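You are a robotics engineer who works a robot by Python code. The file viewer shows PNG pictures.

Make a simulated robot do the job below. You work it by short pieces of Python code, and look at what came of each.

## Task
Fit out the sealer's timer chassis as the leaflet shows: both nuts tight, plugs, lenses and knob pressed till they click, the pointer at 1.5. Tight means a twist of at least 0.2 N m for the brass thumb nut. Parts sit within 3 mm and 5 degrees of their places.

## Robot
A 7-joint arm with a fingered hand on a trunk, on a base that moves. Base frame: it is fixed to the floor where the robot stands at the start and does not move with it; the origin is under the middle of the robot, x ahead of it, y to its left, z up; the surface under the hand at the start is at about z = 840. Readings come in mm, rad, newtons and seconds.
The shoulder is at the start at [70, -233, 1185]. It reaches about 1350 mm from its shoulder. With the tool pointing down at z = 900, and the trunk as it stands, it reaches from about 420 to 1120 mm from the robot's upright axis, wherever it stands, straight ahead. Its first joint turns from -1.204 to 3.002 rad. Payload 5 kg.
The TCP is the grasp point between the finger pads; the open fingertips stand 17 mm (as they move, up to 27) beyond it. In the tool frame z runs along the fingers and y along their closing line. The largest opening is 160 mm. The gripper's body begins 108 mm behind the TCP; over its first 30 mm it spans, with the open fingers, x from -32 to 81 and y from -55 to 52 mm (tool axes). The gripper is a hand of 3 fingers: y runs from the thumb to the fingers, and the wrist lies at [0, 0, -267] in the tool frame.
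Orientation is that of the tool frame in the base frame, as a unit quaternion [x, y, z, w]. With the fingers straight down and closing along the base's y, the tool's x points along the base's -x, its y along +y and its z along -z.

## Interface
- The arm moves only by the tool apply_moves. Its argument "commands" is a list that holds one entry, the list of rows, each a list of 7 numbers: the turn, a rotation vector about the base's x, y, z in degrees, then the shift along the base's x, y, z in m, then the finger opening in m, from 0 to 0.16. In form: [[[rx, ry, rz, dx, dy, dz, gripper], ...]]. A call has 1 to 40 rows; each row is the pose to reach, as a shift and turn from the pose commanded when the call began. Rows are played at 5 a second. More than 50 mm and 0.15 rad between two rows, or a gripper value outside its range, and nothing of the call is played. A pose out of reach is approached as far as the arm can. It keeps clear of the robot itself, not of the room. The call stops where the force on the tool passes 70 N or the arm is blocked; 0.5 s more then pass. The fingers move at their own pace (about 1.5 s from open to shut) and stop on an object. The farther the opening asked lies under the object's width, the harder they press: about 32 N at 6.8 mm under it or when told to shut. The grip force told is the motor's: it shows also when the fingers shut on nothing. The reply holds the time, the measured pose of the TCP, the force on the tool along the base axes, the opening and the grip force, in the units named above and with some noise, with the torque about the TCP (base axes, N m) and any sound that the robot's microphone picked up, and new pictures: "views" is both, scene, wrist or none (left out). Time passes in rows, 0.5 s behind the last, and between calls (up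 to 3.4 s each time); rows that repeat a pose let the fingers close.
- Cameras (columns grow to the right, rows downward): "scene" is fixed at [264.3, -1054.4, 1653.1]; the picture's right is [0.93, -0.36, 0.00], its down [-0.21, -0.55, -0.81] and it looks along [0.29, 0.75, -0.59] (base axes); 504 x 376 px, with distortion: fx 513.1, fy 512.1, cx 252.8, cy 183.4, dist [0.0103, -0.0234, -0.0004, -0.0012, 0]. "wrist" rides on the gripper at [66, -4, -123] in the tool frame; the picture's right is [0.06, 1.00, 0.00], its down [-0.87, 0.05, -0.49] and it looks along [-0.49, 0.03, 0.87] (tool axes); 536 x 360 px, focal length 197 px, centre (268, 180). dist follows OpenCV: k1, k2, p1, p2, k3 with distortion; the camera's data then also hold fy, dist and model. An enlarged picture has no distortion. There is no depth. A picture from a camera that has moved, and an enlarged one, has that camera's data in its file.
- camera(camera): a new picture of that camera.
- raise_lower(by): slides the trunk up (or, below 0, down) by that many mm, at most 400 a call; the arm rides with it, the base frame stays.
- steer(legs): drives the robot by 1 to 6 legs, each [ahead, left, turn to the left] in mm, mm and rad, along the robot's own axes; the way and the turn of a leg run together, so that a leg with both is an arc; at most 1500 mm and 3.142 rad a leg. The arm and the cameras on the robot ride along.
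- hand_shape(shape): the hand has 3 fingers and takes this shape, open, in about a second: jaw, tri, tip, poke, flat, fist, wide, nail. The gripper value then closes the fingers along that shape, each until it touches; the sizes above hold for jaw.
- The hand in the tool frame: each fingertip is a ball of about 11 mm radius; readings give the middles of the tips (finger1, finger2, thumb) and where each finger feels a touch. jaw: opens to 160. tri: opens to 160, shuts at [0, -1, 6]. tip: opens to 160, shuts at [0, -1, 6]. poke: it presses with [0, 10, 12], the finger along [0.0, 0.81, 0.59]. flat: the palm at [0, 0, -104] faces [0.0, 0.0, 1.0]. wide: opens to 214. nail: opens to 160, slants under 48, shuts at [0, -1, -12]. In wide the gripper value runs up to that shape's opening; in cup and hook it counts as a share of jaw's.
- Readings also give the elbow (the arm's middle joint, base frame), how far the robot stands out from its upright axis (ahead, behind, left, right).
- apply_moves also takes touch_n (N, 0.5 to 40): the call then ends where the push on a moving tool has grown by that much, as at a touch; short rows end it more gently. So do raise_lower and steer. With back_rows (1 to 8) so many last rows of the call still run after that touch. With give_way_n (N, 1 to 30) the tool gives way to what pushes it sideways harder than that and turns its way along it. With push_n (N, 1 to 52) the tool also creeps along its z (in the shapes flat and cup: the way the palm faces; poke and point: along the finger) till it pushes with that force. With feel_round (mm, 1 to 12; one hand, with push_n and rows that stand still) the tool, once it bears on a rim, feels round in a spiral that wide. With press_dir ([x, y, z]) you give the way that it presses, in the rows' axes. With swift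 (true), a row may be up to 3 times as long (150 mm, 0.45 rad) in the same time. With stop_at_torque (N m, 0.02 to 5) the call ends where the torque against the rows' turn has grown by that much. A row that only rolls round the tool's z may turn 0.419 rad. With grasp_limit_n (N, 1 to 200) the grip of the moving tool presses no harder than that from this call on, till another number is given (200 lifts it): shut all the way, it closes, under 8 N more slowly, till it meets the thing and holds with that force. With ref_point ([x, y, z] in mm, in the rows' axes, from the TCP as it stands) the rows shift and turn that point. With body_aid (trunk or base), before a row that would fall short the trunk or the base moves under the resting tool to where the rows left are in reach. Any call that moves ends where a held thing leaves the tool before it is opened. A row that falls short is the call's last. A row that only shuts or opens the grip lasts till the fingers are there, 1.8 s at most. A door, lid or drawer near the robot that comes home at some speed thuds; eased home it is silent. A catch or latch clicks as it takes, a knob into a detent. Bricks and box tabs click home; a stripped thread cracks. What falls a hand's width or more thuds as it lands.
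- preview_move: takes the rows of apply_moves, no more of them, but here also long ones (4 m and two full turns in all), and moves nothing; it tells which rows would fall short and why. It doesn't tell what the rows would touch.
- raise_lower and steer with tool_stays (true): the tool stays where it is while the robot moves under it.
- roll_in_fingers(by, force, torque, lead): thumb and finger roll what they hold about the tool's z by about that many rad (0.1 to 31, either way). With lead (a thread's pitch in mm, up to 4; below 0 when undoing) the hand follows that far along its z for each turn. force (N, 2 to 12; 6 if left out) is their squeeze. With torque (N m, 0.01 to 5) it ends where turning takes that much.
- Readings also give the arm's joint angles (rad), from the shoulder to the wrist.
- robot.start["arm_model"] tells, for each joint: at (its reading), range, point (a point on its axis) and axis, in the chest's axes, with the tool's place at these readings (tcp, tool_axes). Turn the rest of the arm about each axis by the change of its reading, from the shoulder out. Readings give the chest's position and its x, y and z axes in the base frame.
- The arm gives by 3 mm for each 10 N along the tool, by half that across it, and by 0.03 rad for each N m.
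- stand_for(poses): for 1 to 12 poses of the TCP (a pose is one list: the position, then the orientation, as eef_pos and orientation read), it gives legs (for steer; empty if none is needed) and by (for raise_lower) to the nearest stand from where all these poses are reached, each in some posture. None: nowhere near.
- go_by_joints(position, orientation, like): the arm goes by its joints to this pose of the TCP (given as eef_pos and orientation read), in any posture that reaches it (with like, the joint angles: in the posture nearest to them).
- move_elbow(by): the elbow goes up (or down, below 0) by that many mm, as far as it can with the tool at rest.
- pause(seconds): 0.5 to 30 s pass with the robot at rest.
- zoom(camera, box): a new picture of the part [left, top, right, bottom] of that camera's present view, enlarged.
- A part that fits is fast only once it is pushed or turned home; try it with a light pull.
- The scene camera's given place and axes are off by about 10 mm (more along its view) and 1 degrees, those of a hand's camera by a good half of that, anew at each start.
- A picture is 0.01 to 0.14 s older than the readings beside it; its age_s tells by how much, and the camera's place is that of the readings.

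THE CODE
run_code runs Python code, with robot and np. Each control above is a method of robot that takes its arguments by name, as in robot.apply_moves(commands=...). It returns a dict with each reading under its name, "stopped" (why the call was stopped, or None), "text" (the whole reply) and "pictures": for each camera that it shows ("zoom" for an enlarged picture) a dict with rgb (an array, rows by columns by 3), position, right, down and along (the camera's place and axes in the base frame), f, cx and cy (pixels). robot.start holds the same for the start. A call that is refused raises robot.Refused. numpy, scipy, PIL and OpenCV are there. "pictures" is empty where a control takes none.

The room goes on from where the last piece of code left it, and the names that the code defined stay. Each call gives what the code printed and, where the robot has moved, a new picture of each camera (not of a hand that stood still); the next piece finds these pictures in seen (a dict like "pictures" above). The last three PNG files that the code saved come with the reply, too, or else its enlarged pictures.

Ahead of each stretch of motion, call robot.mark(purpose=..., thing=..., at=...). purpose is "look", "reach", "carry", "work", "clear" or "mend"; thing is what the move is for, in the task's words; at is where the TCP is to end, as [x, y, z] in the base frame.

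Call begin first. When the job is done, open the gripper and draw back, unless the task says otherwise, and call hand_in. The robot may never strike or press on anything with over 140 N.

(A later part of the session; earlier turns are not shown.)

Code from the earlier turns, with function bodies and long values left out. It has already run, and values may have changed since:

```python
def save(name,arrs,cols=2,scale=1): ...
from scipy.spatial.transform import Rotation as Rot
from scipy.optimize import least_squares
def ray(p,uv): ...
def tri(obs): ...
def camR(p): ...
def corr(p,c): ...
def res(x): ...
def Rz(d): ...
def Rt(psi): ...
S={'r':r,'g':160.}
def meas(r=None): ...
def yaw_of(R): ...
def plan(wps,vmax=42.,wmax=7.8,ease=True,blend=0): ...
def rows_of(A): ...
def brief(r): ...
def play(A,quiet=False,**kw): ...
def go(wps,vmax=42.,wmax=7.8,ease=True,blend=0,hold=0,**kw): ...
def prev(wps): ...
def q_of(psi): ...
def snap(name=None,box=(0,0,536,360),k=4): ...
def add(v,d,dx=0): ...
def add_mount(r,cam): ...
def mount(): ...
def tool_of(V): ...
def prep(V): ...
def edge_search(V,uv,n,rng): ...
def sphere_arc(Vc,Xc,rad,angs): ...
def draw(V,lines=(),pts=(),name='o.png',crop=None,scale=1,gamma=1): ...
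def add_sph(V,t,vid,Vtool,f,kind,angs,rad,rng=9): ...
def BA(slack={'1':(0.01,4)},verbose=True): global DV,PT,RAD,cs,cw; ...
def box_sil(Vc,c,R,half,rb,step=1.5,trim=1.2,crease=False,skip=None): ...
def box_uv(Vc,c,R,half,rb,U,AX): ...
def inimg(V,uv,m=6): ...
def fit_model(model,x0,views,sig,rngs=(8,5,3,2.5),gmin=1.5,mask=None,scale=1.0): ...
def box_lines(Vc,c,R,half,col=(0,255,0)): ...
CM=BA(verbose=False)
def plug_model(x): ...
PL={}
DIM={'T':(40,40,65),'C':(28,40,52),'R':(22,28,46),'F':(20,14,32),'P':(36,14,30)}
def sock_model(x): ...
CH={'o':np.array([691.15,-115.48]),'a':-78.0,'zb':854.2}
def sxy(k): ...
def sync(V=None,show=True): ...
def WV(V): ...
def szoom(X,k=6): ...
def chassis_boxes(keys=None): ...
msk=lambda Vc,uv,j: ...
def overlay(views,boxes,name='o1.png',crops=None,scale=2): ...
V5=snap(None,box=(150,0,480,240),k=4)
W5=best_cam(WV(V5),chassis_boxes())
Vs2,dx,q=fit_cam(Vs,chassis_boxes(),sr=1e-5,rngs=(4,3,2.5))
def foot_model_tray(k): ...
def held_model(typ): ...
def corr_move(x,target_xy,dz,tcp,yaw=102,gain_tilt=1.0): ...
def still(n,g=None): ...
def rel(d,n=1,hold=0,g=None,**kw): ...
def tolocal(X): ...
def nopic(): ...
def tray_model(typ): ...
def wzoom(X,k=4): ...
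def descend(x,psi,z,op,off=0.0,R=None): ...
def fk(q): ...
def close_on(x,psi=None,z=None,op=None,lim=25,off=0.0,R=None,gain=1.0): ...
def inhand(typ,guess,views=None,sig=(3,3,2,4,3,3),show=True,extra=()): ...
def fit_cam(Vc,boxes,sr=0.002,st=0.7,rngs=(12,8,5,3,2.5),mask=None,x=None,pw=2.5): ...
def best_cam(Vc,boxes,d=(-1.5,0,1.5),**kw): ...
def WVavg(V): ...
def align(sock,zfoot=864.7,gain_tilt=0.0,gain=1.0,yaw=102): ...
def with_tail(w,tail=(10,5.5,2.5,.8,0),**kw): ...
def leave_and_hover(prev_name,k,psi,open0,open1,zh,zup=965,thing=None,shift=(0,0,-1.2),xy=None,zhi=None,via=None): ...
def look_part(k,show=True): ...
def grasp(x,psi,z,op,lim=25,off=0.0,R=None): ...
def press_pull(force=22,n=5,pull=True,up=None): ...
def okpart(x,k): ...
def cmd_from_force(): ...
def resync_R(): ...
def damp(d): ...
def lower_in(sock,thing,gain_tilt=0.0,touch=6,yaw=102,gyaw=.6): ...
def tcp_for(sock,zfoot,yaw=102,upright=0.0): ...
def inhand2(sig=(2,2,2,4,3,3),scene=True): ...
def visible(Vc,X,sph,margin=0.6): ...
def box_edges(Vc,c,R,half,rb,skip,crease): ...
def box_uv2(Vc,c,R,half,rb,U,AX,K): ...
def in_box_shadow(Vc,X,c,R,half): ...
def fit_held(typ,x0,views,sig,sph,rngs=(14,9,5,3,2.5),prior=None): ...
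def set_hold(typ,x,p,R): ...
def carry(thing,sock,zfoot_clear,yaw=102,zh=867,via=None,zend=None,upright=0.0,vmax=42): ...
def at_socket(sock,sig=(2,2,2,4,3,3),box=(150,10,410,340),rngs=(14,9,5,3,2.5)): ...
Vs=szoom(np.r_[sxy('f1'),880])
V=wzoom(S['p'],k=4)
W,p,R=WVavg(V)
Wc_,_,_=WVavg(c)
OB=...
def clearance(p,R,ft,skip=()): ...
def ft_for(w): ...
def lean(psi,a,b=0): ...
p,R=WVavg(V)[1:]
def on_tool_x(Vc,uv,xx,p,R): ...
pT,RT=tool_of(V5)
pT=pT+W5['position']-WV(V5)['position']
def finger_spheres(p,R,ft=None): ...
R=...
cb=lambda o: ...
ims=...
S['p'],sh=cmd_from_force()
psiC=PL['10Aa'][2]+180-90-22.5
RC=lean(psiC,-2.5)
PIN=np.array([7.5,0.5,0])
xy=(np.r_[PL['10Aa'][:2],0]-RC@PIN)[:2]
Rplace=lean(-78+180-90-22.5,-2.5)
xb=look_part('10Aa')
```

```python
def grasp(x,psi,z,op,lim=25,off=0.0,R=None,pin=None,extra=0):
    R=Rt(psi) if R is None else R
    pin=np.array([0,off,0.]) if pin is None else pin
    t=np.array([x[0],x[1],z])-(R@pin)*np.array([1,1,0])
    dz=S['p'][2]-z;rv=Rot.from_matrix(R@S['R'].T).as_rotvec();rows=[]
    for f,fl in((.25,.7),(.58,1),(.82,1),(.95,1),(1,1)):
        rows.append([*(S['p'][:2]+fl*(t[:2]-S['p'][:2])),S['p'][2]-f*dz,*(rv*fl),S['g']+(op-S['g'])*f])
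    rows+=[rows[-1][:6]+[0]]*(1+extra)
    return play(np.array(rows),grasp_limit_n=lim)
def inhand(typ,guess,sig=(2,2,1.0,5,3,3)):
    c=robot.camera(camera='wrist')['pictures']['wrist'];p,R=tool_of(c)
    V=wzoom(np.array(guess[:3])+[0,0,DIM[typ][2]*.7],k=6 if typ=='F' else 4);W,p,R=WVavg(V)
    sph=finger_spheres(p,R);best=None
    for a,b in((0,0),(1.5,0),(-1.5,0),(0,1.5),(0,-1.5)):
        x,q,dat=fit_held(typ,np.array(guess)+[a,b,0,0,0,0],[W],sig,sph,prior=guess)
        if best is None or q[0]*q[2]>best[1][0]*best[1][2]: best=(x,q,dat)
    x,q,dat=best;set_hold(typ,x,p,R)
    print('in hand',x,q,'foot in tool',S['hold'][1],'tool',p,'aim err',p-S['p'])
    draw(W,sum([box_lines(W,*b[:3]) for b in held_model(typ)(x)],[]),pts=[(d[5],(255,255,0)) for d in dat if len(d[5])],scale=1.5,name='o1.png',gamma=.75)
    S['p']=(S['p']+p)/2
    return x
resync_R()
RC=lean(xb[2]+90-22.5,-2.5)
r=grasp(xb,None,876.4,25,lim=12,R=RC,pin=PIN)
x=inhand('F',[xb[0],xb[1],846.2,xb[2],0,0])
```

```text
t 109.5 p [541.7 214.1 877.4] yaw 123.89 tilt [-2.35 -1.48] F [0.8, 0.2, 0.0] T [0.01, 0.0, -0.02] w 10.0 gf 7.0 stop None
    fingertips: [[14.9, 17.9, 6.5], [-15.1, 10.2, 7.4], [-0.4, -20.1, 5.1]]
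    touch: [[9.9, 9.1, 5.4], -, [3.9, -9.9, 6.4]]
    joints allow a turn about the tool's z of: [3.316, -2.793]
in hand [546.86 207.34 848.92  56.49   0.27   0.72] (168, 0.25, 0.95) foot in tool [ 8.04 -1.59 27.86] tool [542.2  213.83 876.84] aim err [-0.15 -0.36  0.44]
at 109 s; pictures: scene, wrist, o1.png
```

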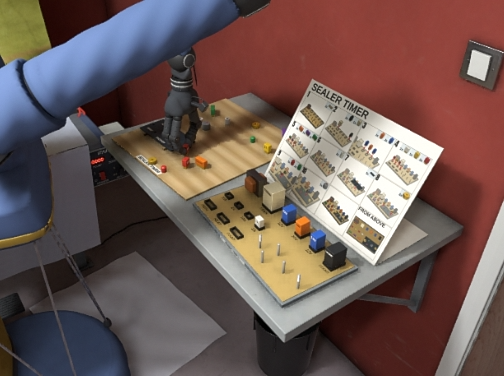

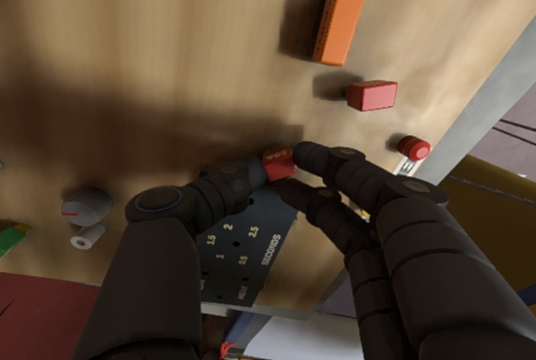

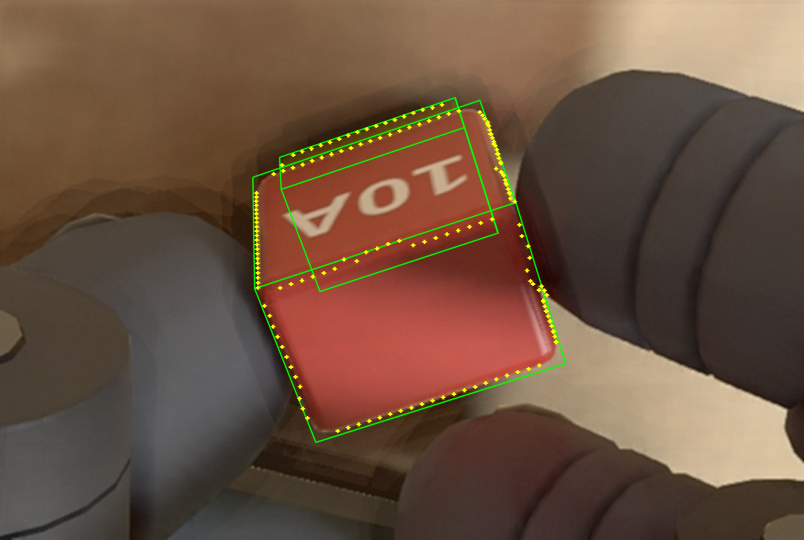

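```python
SHR=[0.15]
def held_model(typ):
    w,d,H=DIM[typ];s=SHR[0]
    def m(x):
        R=Rot.from_rotvec(np.radians([x[4],x[5],0])).as_matrix()@Rz(x[3]);c=np.array(x[:3])
        return [(c+R[:,2]*(10+H)/2,R,np.array([w/2-s,d/2-s,(H-10)/2-s]),1.0,None),
                (c+R[:,2]*6.3,R,np.array([w/2-2.0,d/2-2.0,3.7]),0.4,lambda ax,a,sa,b,sb: ax!=2 and sb==1)]
    return m
p0=S['p'].copy()
for s_ in(0.0,-0.05):
    SHR[0]=s_;x=inhand('F',[xb[0],xb[1],846.2,xb[2],0,0],sig=(2,2,3,5,3,3));S['p']=p0.copy()
SHR[0]=0.0;x=inhand('F',[xb[0],xb[1],846.2,xb[2],0,0],sig=(2,2,.25,5,2,2))
def tcp_for(sock,zfoot,yaw=102,upright=0.0):
    typ,f,Rp=S['hold']
    Rw=S['R']@Rp; a=np.degrees(np.arctan2(Rw[1,0],Rw[0,0]));psi=yaw_of(S['R'])
    d=(CH['a']-a)%180
    d=min((d-360,d-180,d,d+180),key=lambda t:abs(psi+t-yaw))
    R=Rz(d)@S['R']
    if upright:
        z=(R@Rp)[:,2];ax=np.cross(z,[0,0,1]);R=Rot.from_rotvec(ax*upright).as_matrix()@R
    return np.r_[sxy(sock),zfoot]-R@f,R
t,R=tcp_for('f10a',852.2,yaw=-10);print(t,yaw_of(R),clearance(t,R,S['r']['fingertips']),clearance(t,R,ft_for(24)))
r=carry('10A fuse','f10a',895,yaw=-10,zh=866.5)
x=at_socket('f10a',sig=(1.5,1.5,.6,4,3,3))
```

```text
in hand [546.04 208.05 846.03  56.61  -0.38   0.17] (147, 0.28, 0.93) foot in tool [ 7.   -1.45 30.76] tool [542.2  213.83 876.84] aim err [-0.07 -0.18  0.22]
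in hand [545.82 208.24 845.29  56.56  -0.46   0.05] (149, 0.35, 0.94) foot in tool [ 6.72 -1.41 31.51] tool [542.2  213.83 876.84] aim err [-0.07 -0.18  0.22]
in hand [546.07 207.98 846.23  56.58  -0.27   0.24] (171, 0.41, 0.94) foot in tool [ 7.07 -1.43 30.57] tool [542.2  213.83 876.84] aim err [-0.07 -0.18  0.22]
[605.98 -39.14 882.8 ] -10.554085237402472 {'coil': 9.3} {'coil': 10.1}
t 114.7 p [606.5 -39.1 896.5] yaw -10.55 tilt [0.11 2.41] F [-0.8, -0.9, -0.2] T [0.01, 0.0, -0.03] w 8.6 gf 11.9 stop None
    fingertips: [[15.0, 17.5, 5.7], [-15.9, 2.6, 3.2], [0.4, -17.3, 4.5]]
    touch: [[12.1, 10.1, 6.5], -, [3.8, -7.6, 4.8]]
    joints allow a turn about the tool's z of: [1.222, -4.712]
 cam fit: rot [ 0.02 -0.01 -0.08] shift(base) [ 0.06 -0.43  0.15] (261, 0.34, 0.88)
 pred [599.31 -37.24 866.43 -78.08   0.13   0.41] 
 wrist [600.1  -36.33 866.28 -74.61  -1.23   0.2 ] (110, 0.33, 0.91) 
 both  [599.46 -36.34 868.   -74.95  -1.32  -0.02] (242, 0.49, 0.86) scene shift [ 0.01 -0.02 -0.27] 
 off [0.45 1.6 ] tool [606.4  -38.47 897.01] aim err [ 0.42  0.67 -0.1 ]
at 115 s; pictures: scene, wrist, o1.png
```

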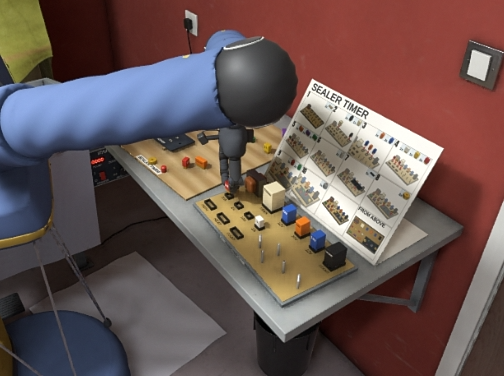

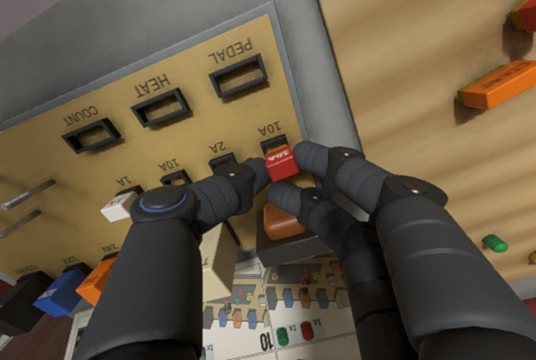

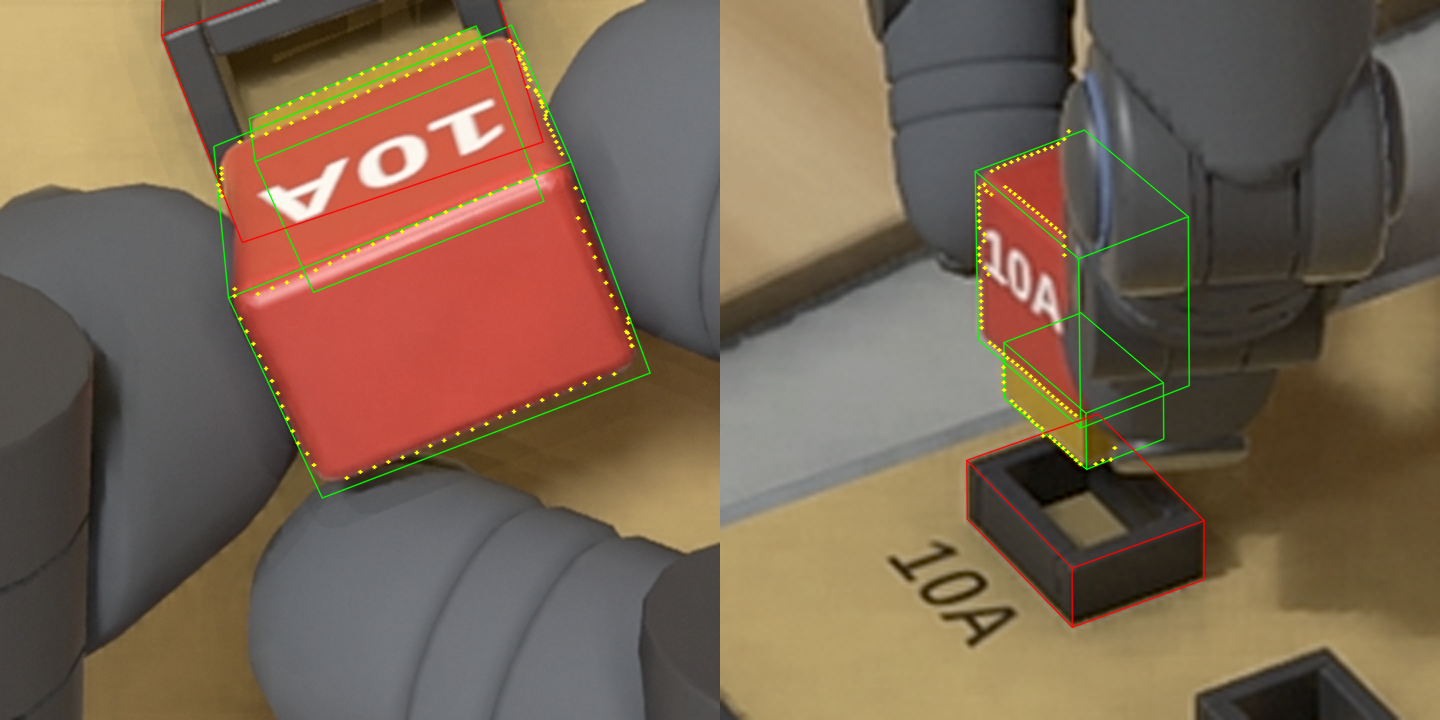

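```python
def press_pull(force=22,n=5,pull=True,up=None,**kw):
    r=play(still(n),push_n=force,**kw);f=S['hold'][1]
    zf=meas(r)[0][2]-f[2];snapd='snap' in r['text'] or 'click' in r['text'];print('foot at %.1f'%zf,'snap',snapd)
    if pull and snapd:
        p0=S['p'].copy();r=rel([0,0,up or (r['contact_force'][2]+6.5)/2.3],n=3,hold=2);print('rise %.1f'%(meas(r)[0][2]-p0[2]),'pull',r['mean force'][2])
    return snapd
zf=lower_in('f10a','10A fuse',touch=4,gyaw=.9)
if zf<859.3: press_pull(force=17,grasp_limit_n=18)
Vs=szoom(np.r_[sxy('f10a'),880]);V=wzoom(S['p'],k=4);save('vs.png',[Vs['rgb'],V['rgb']])
```

```text
t 116.5 p [606.1 -41.2 886.3] yaw -12.97 tilt [0.18 2.63] F [-0.1, 0.4, 0.2] T [-0.01, 0.0, 0.0] w 8.5 gf 11.6 stop stopped in row 7: the force on the tool changed by as much as was asked; the commanded pose now lies on the row's line, as far along as the tool got
    fingertips: [[15.0, 17.5, 5.7], [-15.9, 2.6, 3.2], [0.4, -17.3, 4.5]]
    touch: [[12.6, 10.3, 6.0], -, [4.3, -8.0, 4.9]]
    joints allow a turn about the tool's z of: [1.222, -4.712]
    stopped in row 7: the force on the tool changed by as much as was asked; the commanded pose now lies on the row's line, as far along as the tool got
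foot at 857.3 (rim 862.2, home 852.2)
t 117.9 p [606.7 -40.8 880.4] yaw -12.97 tilt [0.07 2.64] F [-0.8, -2.0, 10.1] T [-0.04, 0.08, -0.02] w 8.2 gf 17.5 stop None
    mean force: [0.16, -2.3, 9.6]
    fingertips: [[15.0, 17.5, 5.7], [-15.4, -2.5, 0.6], [0.1, -15.4, 3.8]]
    touch: [[12.9, 11.3, 5.0], -, [3.8, -8.6, 5.3]]
    joints allow a turn about the tool's z of: [1.222, -4.712]
    heard: snap
foot at 851.4 snap True
t 118.9 p [605.9 -40.6 882.3] yaw -12.97 tilt [0.18 2.63] F [1.5, -0.4, -6.2] T [-0.07, -0.04, 0.03] w 7.9 gf 18.0 stop None
    mean force: [1.27, -0.62, -5.89]
    fingertips: [[15.0, 17.5, 5.7], [-15.4, -2.5, 0.6], [0.1, -15.4, 3.8]]
    touch: [[12.3, 10.9, 5.5], -, [3.5, -6.9, 5.1]]
    joints allow a turn about the tool's z of: [1.222, -4.712]
rise 1.9 pull -5.89
at 119 s; pictures: scene, wrist, vs.png
```

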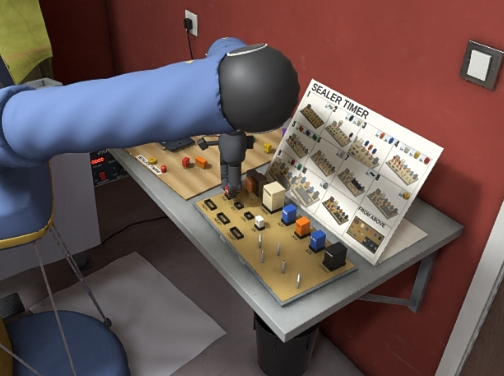

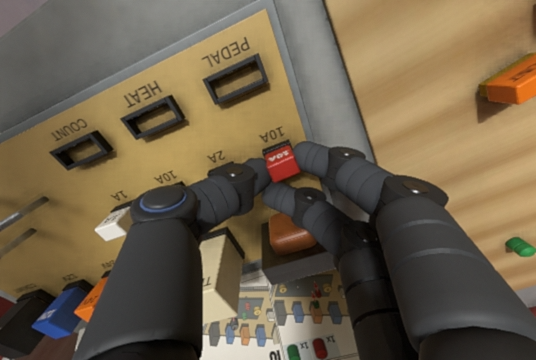

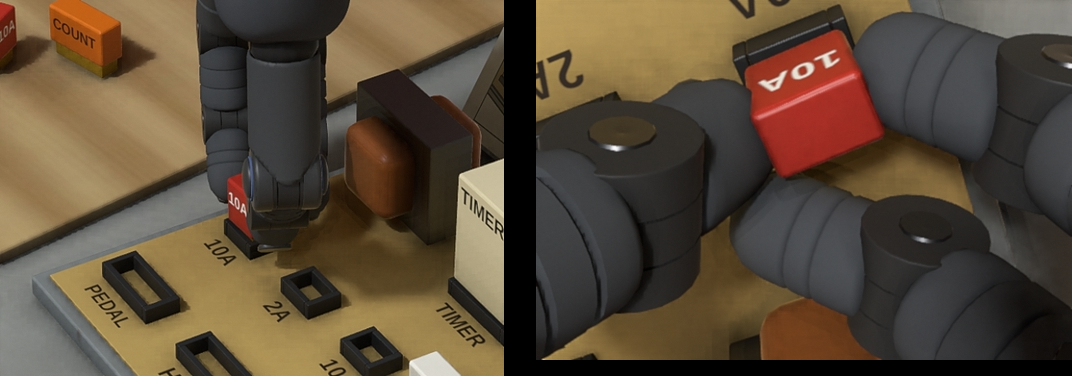

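```python
S['p'],sh=cmd_from_force()
S['R']=Rot.from_matrix([S['R'],meas()[1]]).mean().as_matrix()
print(clearance(meas()[0],meas()[1],ft_for(25)))
RC=lean(PL['10Ab'][2]+67.5,-2.5);PIN=np.array([7.5,0.0,0])
xy=(np.r_[PL['10Ab'][:2],0]-RC@PIN)[:2]
r=leave_and_hover('10A fuse','10Ab',RC,25,29,901,zup=928,thing='10A fuse',zhi=925,shift=sh,xy=xy)
xb=look_part('10Ab',show=False)
assert okpart(xb,'10Ab')
resync_R()
RC=lean(xb[2]+90-22.5,-2.5)
r=grasp(xb,None,876.6,25,lim=12,R=RC,pin=PIN,extra=2)
x=inhand('F',[xb[0],xb[1],846.2,xb[2],0,0],sig=(2,2,.3,5,2,2))
OB['10a']=(-105,-85,-81,-67,30)
t,R=tcp_for('f10b',852.2,yaw=-10);print(t,yaw_of(R),clearance(t,R,S['r']['fingertips']),clearance(t,R,ft_for(22)))
```

```text
{'coil': 8.7}
opened 21.0 [0.0, -0.5, 0.1]
t 125.1 p [528.  145.9 900.9] yaw 112.43 tilt [-2.38 -0.89] F [0.2, 0.1, -0.2] T [-0.01, 0.0, -0.01] w 28.8 gf 0.1 stop None
    fingertips: [[15.3, 24.8, 7.6], [-15.4, 24.5, 5.9], [0.3, -26.2, 4.7]]
    joints allow a turn about the tool's z of: [2.967, -2.967]
part 10Ab [530.87 139.07  45.2  847.69] (54, 0.1922270229109087, 0.9814814814814815) vs map [ 0.59 -0.4  -0.06] | tool [528.64 146.15 900.91] aim err [ 1.25 -0.23 -0.09] yaw 112.28 | part in tool xy [7.41 0.26]
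t 127.8 p [526.7 144.6 875.6] yaw 112.94 tilt [-2.44 -0.99] F [-0.1, 0.4, -0.3] T [0.01, 0.04, -0.01] w 9.6 gf 11.9 stop None
    mean force: [0.53, 0.1, -0.08]
    fingertips: [[14.9, 19.7, 5.9], [-14.4, 3.9, 2.6], [-0.4, -14.4, 3.9]]
    touch: [[12.7, 13.0, 6.6], -, [4.3, -6.1, 4.6]]
    joints allow a turn about the tool's z of: [2.967, -2.967]
in hand [530.99 135.49 860.22  48.68   5.97   1.98] (106, 0.3, 0.86) foot in tool [10.35 -1.15 15.14] tool [526.56 144.83 875.41] aim err [-1.42 -1.16 -1.19]
[ 629.15 -133.81  867.38] -13.668867256340649 {'timer': 3.2, '1A': -5.4} {'timer': 3.1, '1A': -8.4}
at 128 s; pictures: scene, wrist, o1.png
```

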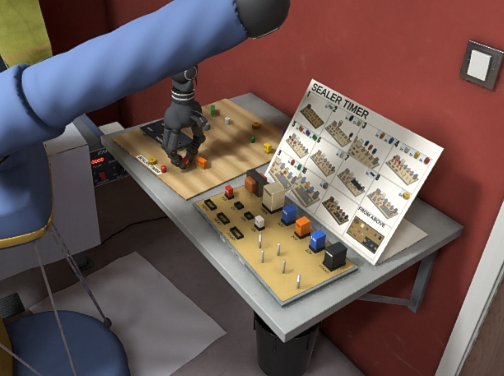

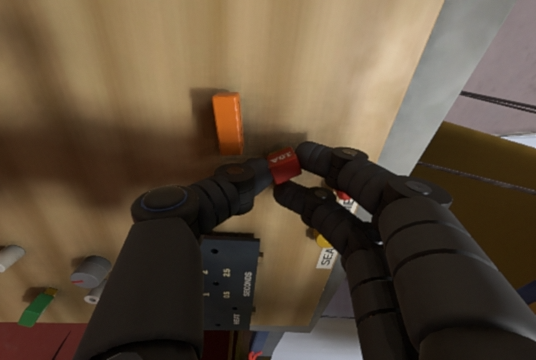

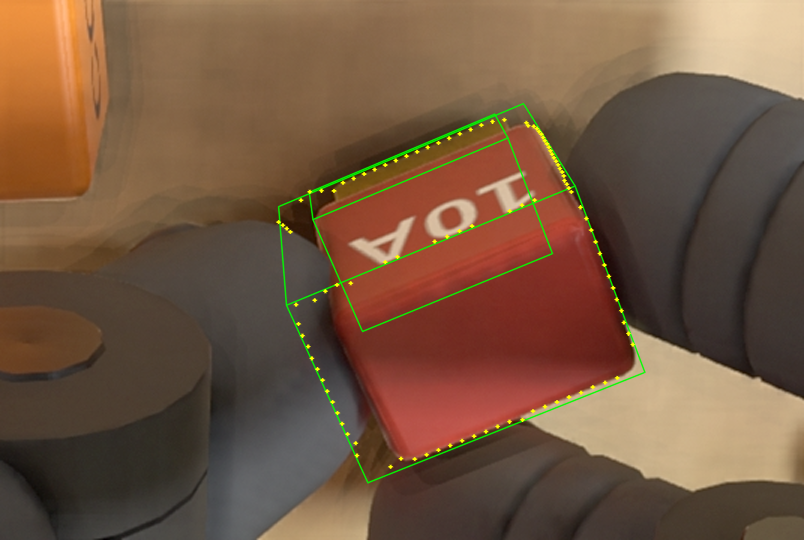

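```python
def qloss(n):
    def loss(z):
        rho=np.array([np.log1p(z),1/(1+z),-1/(1+z)**2]);rho[:,:n]=[z[:n],np.ones(n),np.zeros(n)];return rho
    return loss
def fit_held(typ,x0,views,sig,sph,rngs=(12,8,5,3,2.5),prior=None):
    model=held_model(typ);x=np.array(x0,float);x0=np.array(x0 if prior is None else prior,float);sig=np.array(sig,float)
    for rng in rngs:
        data=[];m=model(x)
        for Vc in views:
            sc=Vc['f']/np.linalg.norm(m[0][0]-Vc['position'])/6.0
            for j,(c,R,half,rb,skip) in enumerate(m):
                U,AX,K=box_edges(Vc,c,R,half,rb,skip,j==0);uv,n,X=box_uv2(Vc,c,R,half,rb,U,AX,K)
                ok=inimg(Vc,uv)&visible(Vc,X,sph)
                if j==1: ok&=~in_box_shadow(Vc,X,m[0][0],m[0][1],m[0][2]+.15)
                if ok.sum()<2: continue
                e,g=edge_search(Vc,uv[ok],n[ok],max(2,rng*sc));k=g>0.8
                data.append((Vc,j,U[ok][k],AX[ok][k],K[ok][k],e[k],max(sc,.6)))
        def res(x):
            m=model(x);r=[(x-x0)/sig*2]
            for Vc,j,U,AX,K,e,sc in data:
                if len(U):
                    uv,n,_=box_uv2(Vc,*m[j][:4],U,AX,K);r.append(((uv-e)*n).sum(1)/sc*np.where(K,.3,1))
            return np.concatenate(r)
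        s=least_squares(res,x,loss=qloss(6),f_scale=max(0.7,rng/4));x=s.x
    rr=np.abs(s.fun[6:])
    return x,(len(rr),round(float(np.median(rr)),2),round(float((rr<1.2).mean()),2)),data
def touch_centre():
    t=[np.array(a,float) for a in S['r']['touch'] if not isinstance(a,str) and a is not None]
    p,R=meas();return p+R@((np.mean(t[:-1],0)+t[-1])/2)
print(S['r'].get('touch'))
c=meas()[0]+meas()[1]@np.array([8.5,3.3,0])
x=inhand('F',[c[0],c[1],846.2,xb[2]+3,0,0],sig=(2,2,.3,5,2,2))
t,R=tcp_for('f10b',852.2,yaw=-10);print(t,yaw_of(R),clearance(t,R,S['r']['fingertips']),clearance(t,R,ft_for(22)))
```

```text
[[12.7, 13.0, 6.6], None, [4.3, -6.1, 4.6]]
in hand [526.67 138.66 846.24  48.74   1.65  -2.05] (121, 0.26, 0.95) foot in tool [ 5.77  0.95 29.24] tool [526.56 144.83 875.41] aim err [-0.71 -0.58 -0.59]
[ 624.04 -135.39  881.37] -13.891459533203736 {'timer': 10.2, '1A': 2.3} {'timer': 7.3, '1A': -2.7}
at 128 s; pictures: o1.png
```

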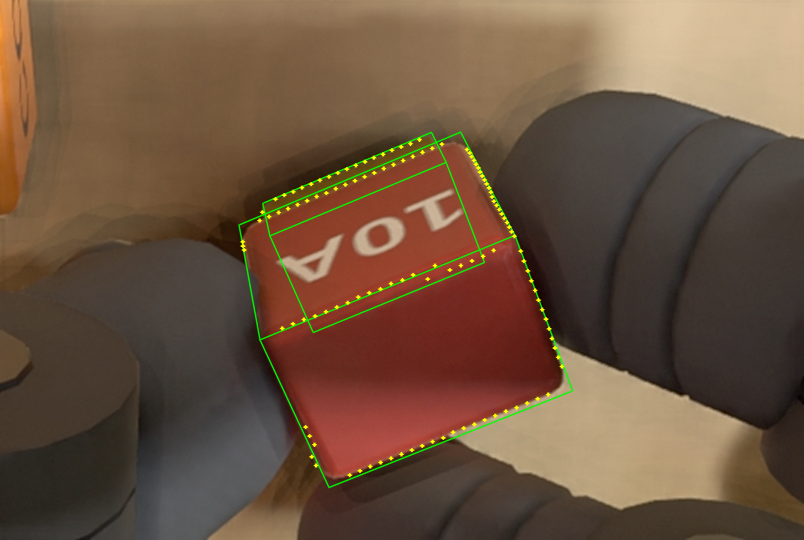

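```python
r=carry('10A fuse','f10b',897,yaw=-10,zh=866.5,upright=.6)
x=at_socket('f10b',sig=(1.5,1.5,.6,4,3,3),rngs=(10,7,5,3,2.5))
```

```text
t 132.7 p [ 621.6 -135.   896. ] yaw -13.42 tilt [0.33 3.77] F [-0.8, 0.5, -0.2] T [-0.02, 0.0, 0.05] w 7.3 gf 11.9 stop None
    fingertips: [[15.2, 19.1, 6.1], [-15.0, 1.1, 2.7], [-0.1, -14.2, 4.4]]
    touch: [[12.6, 12.3, 5.5], -, [3.7, -6.8, 4.4]]
    joints allow a turn about the tool's z of: [1.396, -4.538]
 cam fit: rot [ 0.01  0.04 -0.04] shift(base) [ 0.56 -0.24  0.66] (395, 0.36, 0.91)
 pred [ 617.88 -130.4   867.82  -77.58   -1.37    0.01] 
 wrist [ 617.78 -129.79  867.59  -76.78    0.34    0.68] (111, 0.24, 0.94) 
 both  [ 617.18 -129.57  869.06  -76.78    1.      0.21] (228, 0.42, 0.77) scene shift [ 0.02 -0.04 -0.39] 
 off [-1.79  2.28] tool [ 622.98 -134.61  896.9 ] aim err [-1.06  1.62  1.34]
at 133 s; pictures: scene, wrist, o1.png
```

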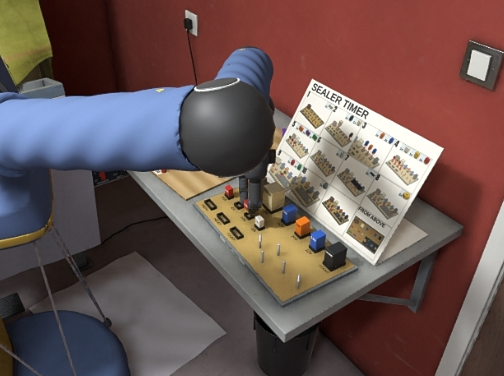

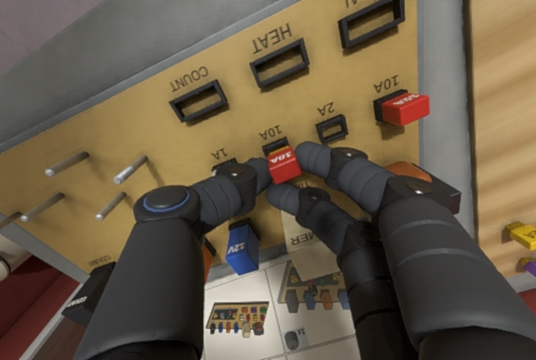

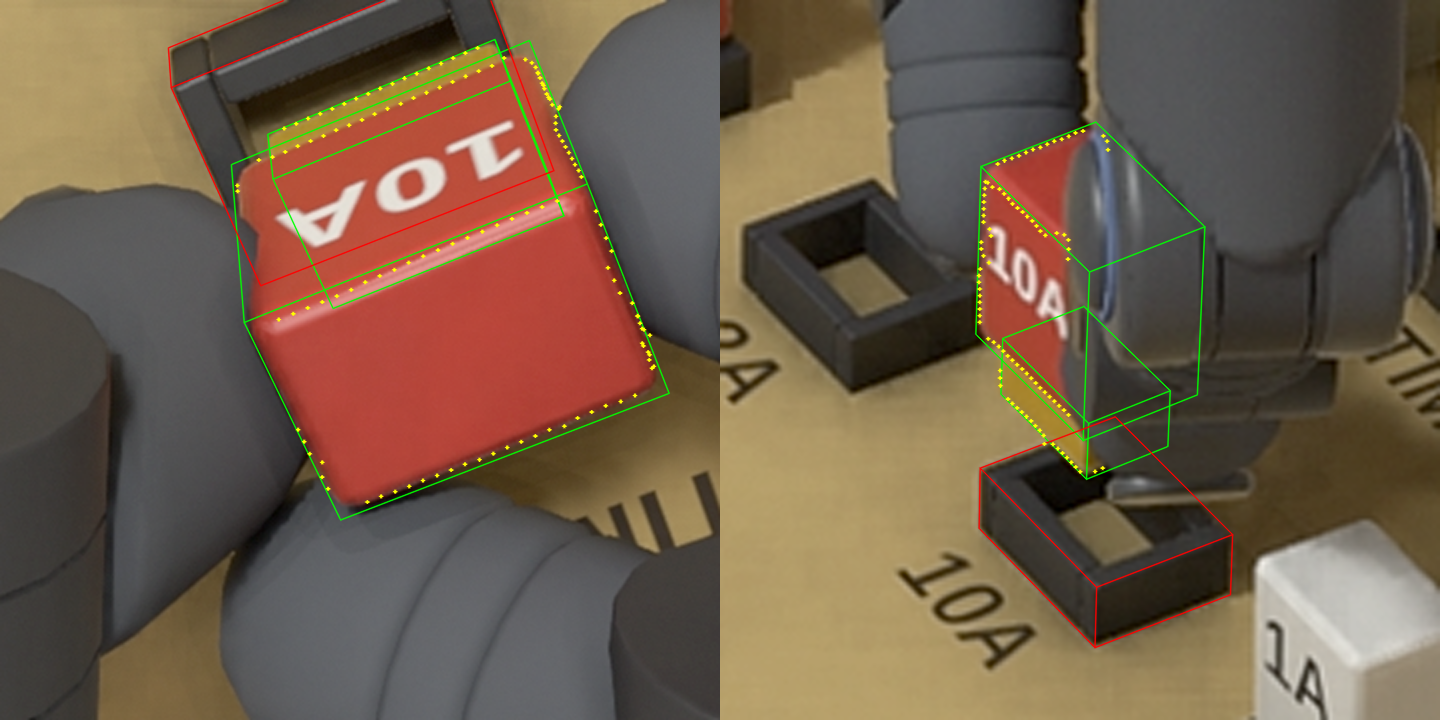

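```python
def align(sock,zfoot=864.5,gain_tilt=0.0,yaw=102,gyaw=.8):
    x=S['held_x'].copy();e=(yaw-x[3]+90)%180-90;x[3]=yaw-e*gyaw
    d,dR=corr_move(x,sxy(sock),zfoot-x[2],S['p'],yaw=yaw,gain_tilt=gain_tilt);d=damp(d)
    P1=S['p']+d;R1=dR@S['R']
    return go([(S['p']+d*[1,1,.4],R1,None),(P1,R1,None)],vmax=2.5,ease=False)
r=align('f10b')
x=at_socket('f10b',sig=(1.5,1.5,.6,4,3,3),rngs=(8,5,3,2.5))
```

```text
t 133.6 p [ 624.2 -137.8  891. ] yaw -14.34 tilt [0.25 3.78] F [-0.7, 0.3, -0.4] T [0.02, 0.04, 0.03] w 7.3 gf 11.8 stop None
    fingertips: [[15.2, 19.1, 6.1], [-15.0, 1.1, 2.7], [-0.1, -14.2, 4.4]]
    touch: [[12.1, 11.7, 6.0], -, [3.9, -7.1, 3.8]]
    joints allow a turn about the tool's z of: [1.396, -4.538]
 cam fit: rot [ 0.03  0.02 -0.03] shift(base) [ 0.19 -0.11  0.84] (401, 0.37, 0.9)
 pred [ 618.88 -131.87  863.2   -77.67    1.04    0.36] 
 wrist [ 618.94 -131.77  862.85  -77.8     1.24    0.66] (133, 0.36, 0.79) 
 both  [ 618.83 -131.72  863.22  -77.67    1.42    0.47] (226, 0.44, 0.79) scene shift [ 0.01 -0.03 -0.33] 
 off [-0.15  0.13] tool [ 624.68 -137.02  891.02] aim err [ 1.21 -0.51 -1.32]
at 134 s; pictures: scene, wrist, o1.png
```

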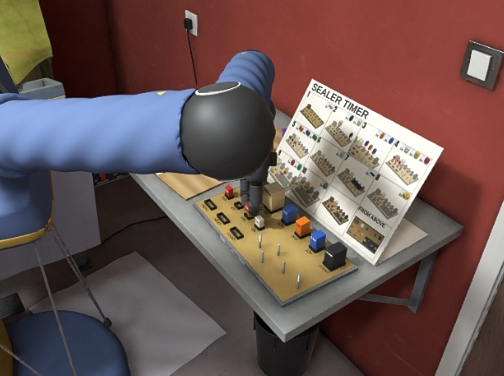

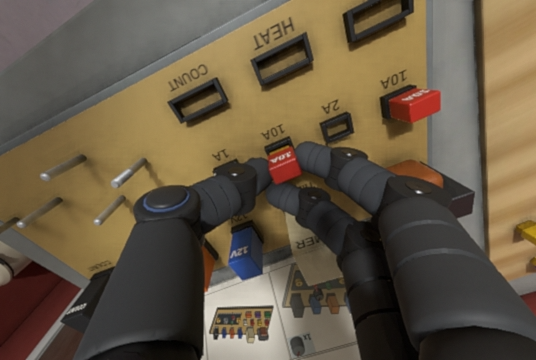

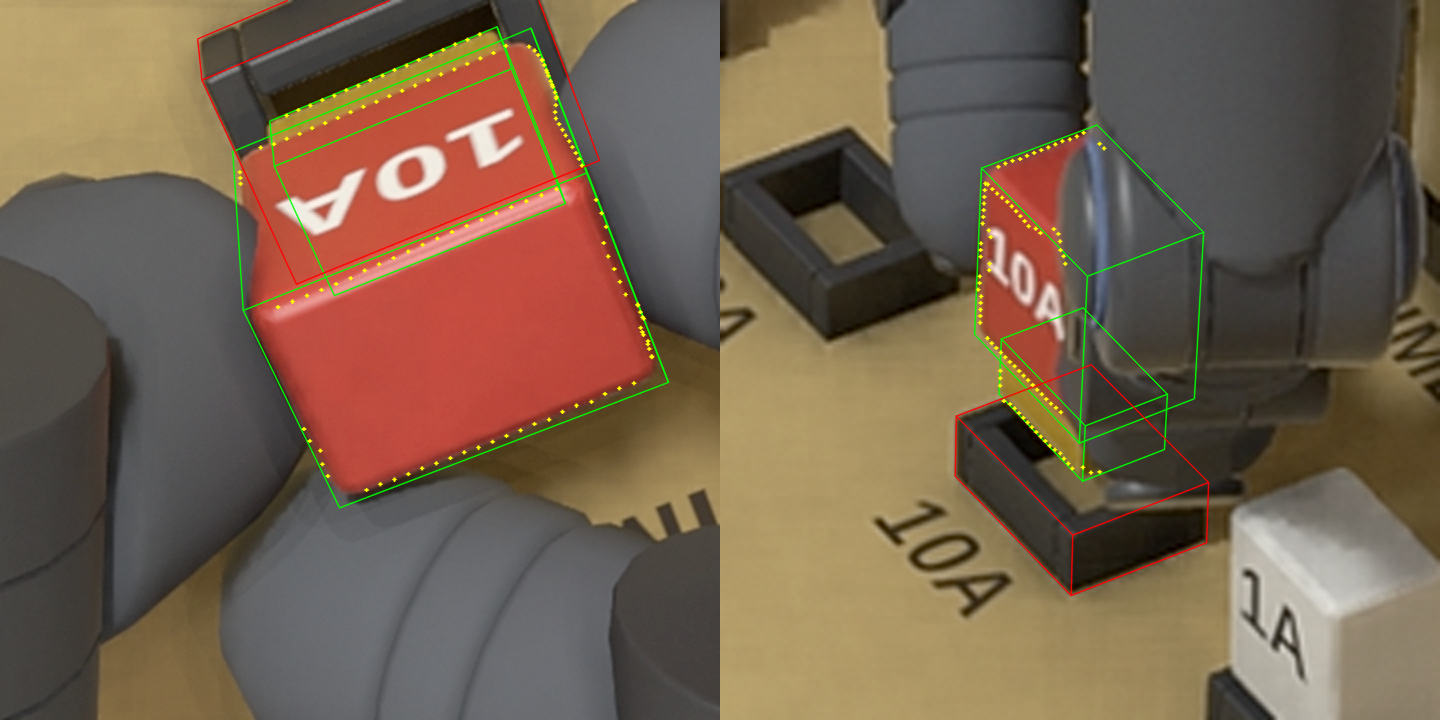

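```python
zf=lower_in('f10b','10A fuse',touch=4,gyaw=.5)
if zf<859.6: press_pull(force=17,grasp_limit_n=18)
Vs=szoom(np.r_[sxy('f10b'),880]);V=wzoom(S['p'],k=4);save('vs.png',[Vs['rgb'],V['rgb']])
```

```text
t 135.1 p [ 625.4 -136.5  886.6] yaw -14.93 tilt [0.51 3.86] F [-0.2, -0.5, -1.1] T [0.04, 0.01, -0.05] w 7.7 gf 11.6 stop stopped in row 5: the force on the tool changed by as much as was asked; the commanded pose now lies on the row's line, as far along as the tool got
    fingertips: [[15.2, 19.1, 6.1], [-15.0, 1.1, 2.7], [-0.1, -14.2, 4.4]]
    touch: [[11.6, 12.0, 5.0], -, [4.3, -6.4, 5.9]]
    joints allow a turn about the tool's z of: [1.396, -4.538]
    stopped in row 5: the force on the tool changed by as much as was asked; the commanded pose now lies on the row's line, as far along as the tool got
foot at 858.6 (rim 862.2, home 852.2)
t 136.5 p [ 624.6 -136.8  878.6] yaw -14.82 tilt [0.47 3.63] F [-1.5, -0.3, 14.4] T [-0.19, 0.08, 0.04] w 7.3 gf 18.2 stop None
    mean force: [-0.75, -1.69, 11.73]
    fingertips: [[15.2, 19.1, 6.1], [-15.1, -1.6, 1.5], [-0.5, -14.2, 4.5]]
    touch: [[13.0, 13.1, 5.0], -, [0.8, -11.4, 3.1]]
    joints allow a turn about the tool's z of: [1.396, -4.538]
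foot at 850.6 snap False
at 136 s; pictures: scene, wrist, vs.png
```

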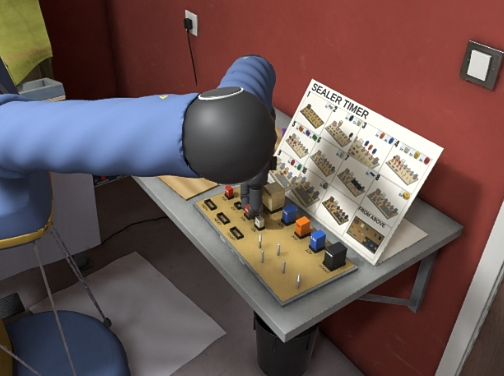

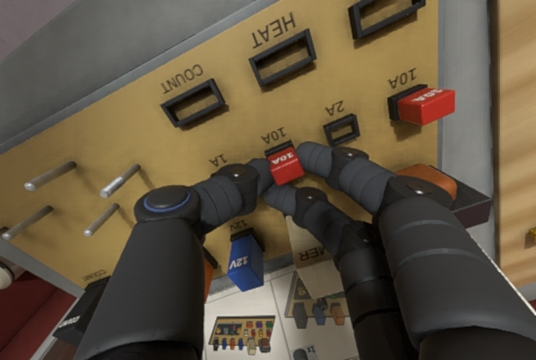

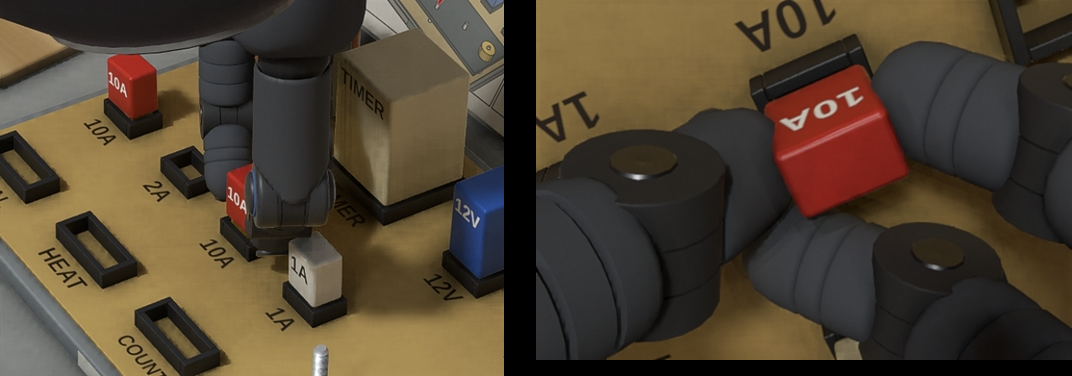

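```python
S['hold']=('F',S['hold'][1]-[0,0,3],S['hold'][2])
x=at_socket('f10b',sig=(1.0,1.0,2,3,2,2),rngs=(10,7,5,3,2.5))
print(clearance(*meas(),S['r']['fingertips']))
```

```text
cam fit: rot [0.02 0.02 0.02] shift(base) [ 0.24 -0.35  1.35] (378, 0.41, 0.87)
 pred [ 619.16 -131.67  855.61  -78.17    1.42    0.51] 
 wrist [ 619.82 -131.43  853.36  -77.67   -0.81    0.44] (114, 0.29, 0.76) 
 both  [ 619.66 -131.46  854.    -77.57   -0.73   -0.08] (216, 0.57, 0.7) scene shift [-0.   -0.03 -0.29] 
 off [0.69 0.39] tool [ 625.01 -136.81  880.4 ] aim err [ 0.41 -0.01  1.8 ]
{'timer': 11.0, '1A': -1.0}
at 136 s; pictures: o1.png
```

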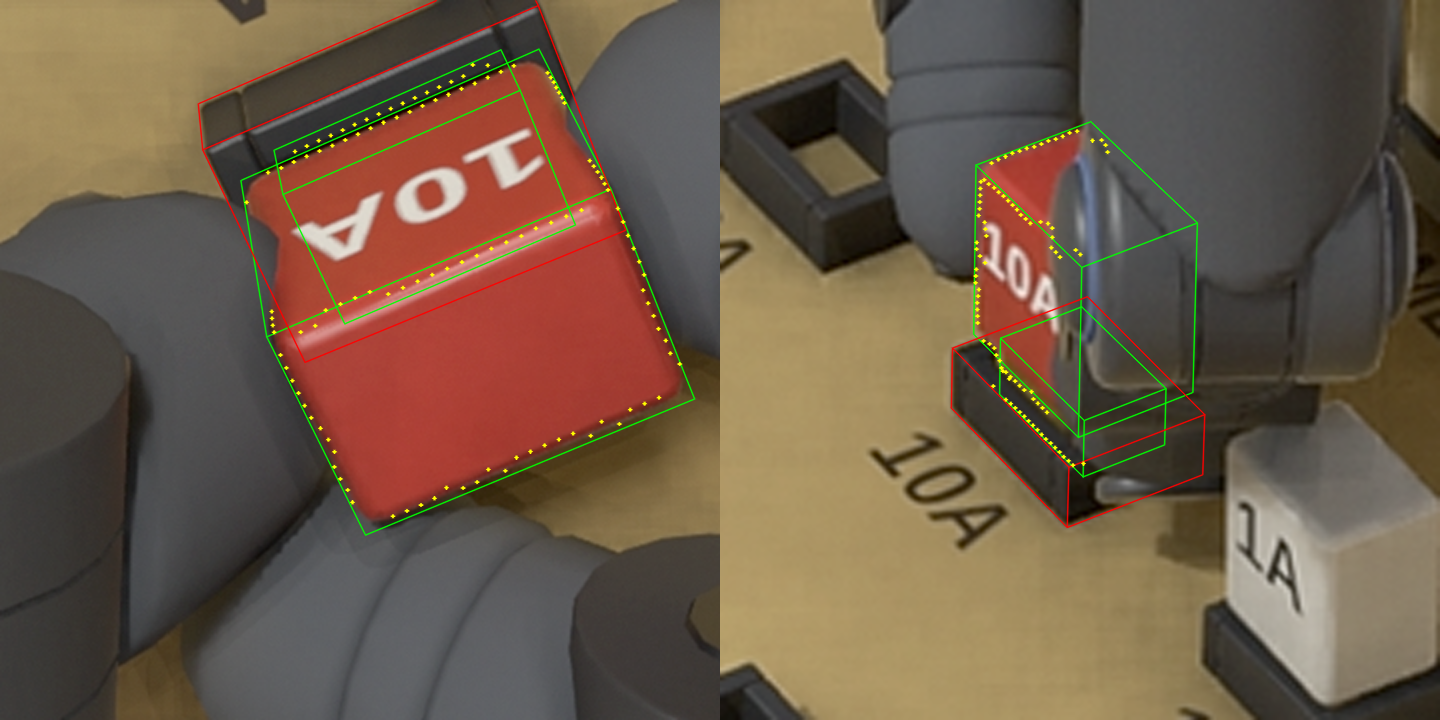

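```python
robot.mark(purpose='mend',thing='10A fuse',at=[624.5,-134.5,884.])
r=rel([0,0,6.5],n=2)
Ry=S['R'][:,1]*[1,1,0]
S['p']=meas()[0];p=S['p'].copy()
A=np.array([[*(p+Ry*1.2),0,0,0,19],[*(p+Ry*2.5+[0,0,.8]),0,0,0,19],[*(p+Ry*2.5+[0,0,1.5]),0,0,0,19],[*(p+Ry*2.5+[0,0,6]),0,0,0,19]])
r=play(A)
Vs=szoom(np.r_[sxy('f10b'),880]);V=wzoom(S['p'],k=4);save('vs.png',[Vs['rgb'],V['rgb']])
```

```text
t 137.1 p [ 624.4 -137.3  882. ] yaw -14.81 tilt [0.37 3.76] F [-1.2, 1.7, 1.1] T [-0.01, 0.01, 0.0] w 6.4 gf 18.2 stop None
    fingertips: [[14.9, 19.8, 6.4], [-15.1, -1.6, 1.5], [-0.5, -14.2, 4.5]]
    touch: [[12.4, 13.5, 5.5], -, [3.4, -6.5, 4.0]]
    joints allow a turn about the tool's z of: [1.396, -4.538]
t 138.4 p [ 623.7 -134.9  889.3] yaw -14.82 tilt [0.49 3.75] F [-1.2, 2.6, 0.2] T [-0.03, -0.01, -0.01] w 22.5 gf 0.1 stop None
    fingertips: [[15.7, 21.4, 6.1], [-15.1, 19.6, 6.0], [0.0, -21.8, 4.2]]
    touch: [-, -, [-5.8, -36.3, 0.8]]
    joints allow a turn about the tool's z of: [1.396, -4.538]
at 138 s; pictures: scene, wrist, vs.png
```

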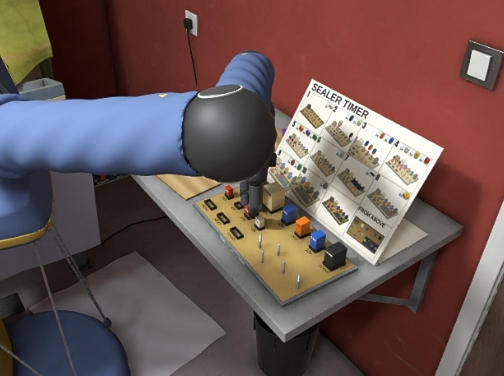

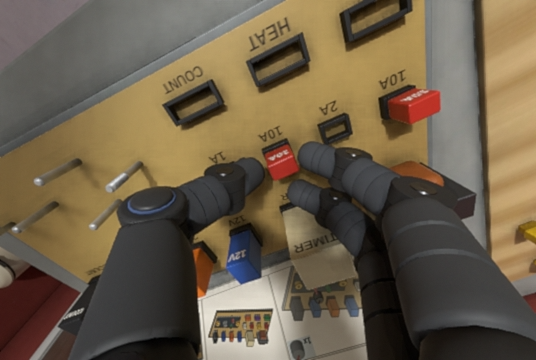

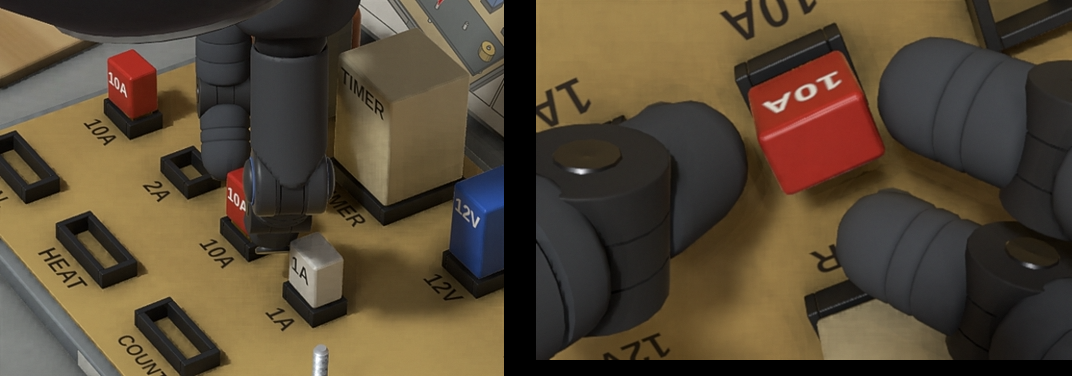

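```python
V=wzoom(np.r_[sxy('f10b'),880],k=6);W,p,R=WVavg(V)
g=np.r_[sxy('f10b'),855,-78,0,0]
x,q,dat=fit_held('F',g,[W,Vs],(1,1,3,2,2,2),finger_spheres(p,R));print(x,q)
top=x[2]+32
S['p']=p
TH=np.array([0,-19.5,17.0])
tp=np.r_[sxy('f10b'),top]-S['R']@TH
print(tp,clearance(tp-[0,0,4],S['R'],ft_for(14)))
robot.mark(purpose='mend',thing='10A fuse',at=[float(tp[0]),float(tp[1]),float(tp[2]-3)])
r=go([([p[0],p[1]+.5,tp[2]+6],None,19),(tp+[0,0,7],None,14),(tp+[0,0,4],None,14)],vmax=9,blend=.5)
Vs=szoom(np.r_[sxy('f10b'),885]);V=wzoom(np.r_[sxy('f10b'),885],k=4)
W,p,R=WVavg(V);ft=np.array(r['fingertips'][2]);print('thumb over',p+R@ft-np.r_[sxy('f10b'),top])
save('vs.png',[Vs['rgb'],V['rgb']])
```

```text
[ 619.56 -131.85  853.96  -77.73   -1.75    0.35] (222, 0.52, 0.8)
[ 623.82 -114.27  904.31] {}
t 140.1 p [ 625.8 -112.6  908.5] yaw -14.82 tilt [0.49 3.75] F [-0.3, -0.1, -0.1] T [0.04, 0.01, 0.0] w 14.5 gf 0.0 stop None
    fingertips: [[15.1, 18.2, 7.0], [-14.1, 18.0, 5.7], [1.2, -19.0, 4.7]]
    joints allow a turn about the tool's z of: [1.396, -4.538]
thumb over [ 0.67  1.51 15.62]
at 140 s; pictures: scene, wrist, vs.png
```

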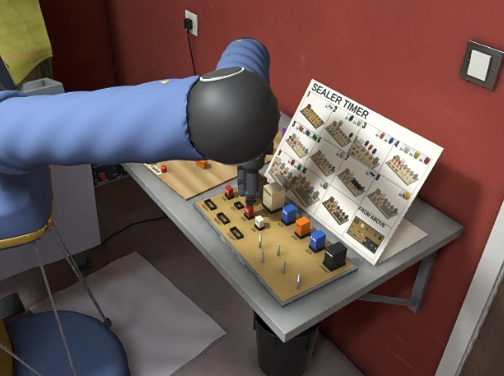

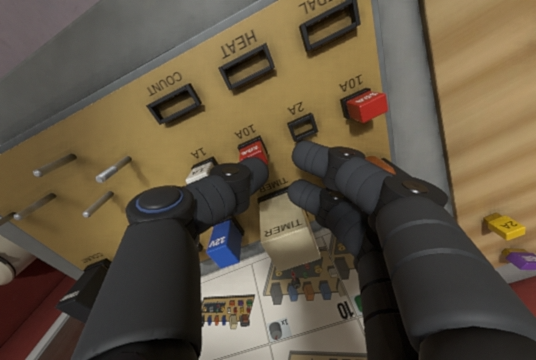

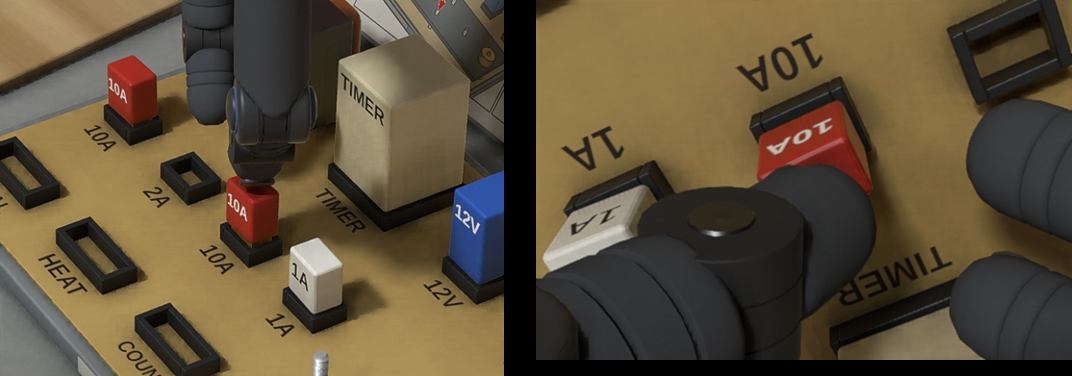

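```python
r=play(still(7),push_n=18,press_dir=[0,0,-1])
Vs=szoom(np.r_[sxy('f10b'),885]);V=wzoom(np.r_[sxy('f10b'),885],k=4);save('vs.png',[Vs['rgb'],V['rgb']])
```

```text
t 141.9 p [ 624.6 -114.   903.8] yaw -14.82 tilt [0.3 3.2] F [-0.8, -2.3, 18.9] T [-0.34, 0.14, 0.0] w 15.3 gf 0.2 stop None
    mean force: [-0.81, -1.75, 14.59]
    fingertips: [[15.1, 18.2, 7.0], [-14.1, 18.0, 5.7], [0.4, -19.3, 3.3]]
    touch: [-, -, [1.3, -20.8, 18.0]]
    joints allow a turn about the tool's z of: [1.396, -4.538]
    heard: snap
at 142 s; pictures: scene, wrist, vs.png
```

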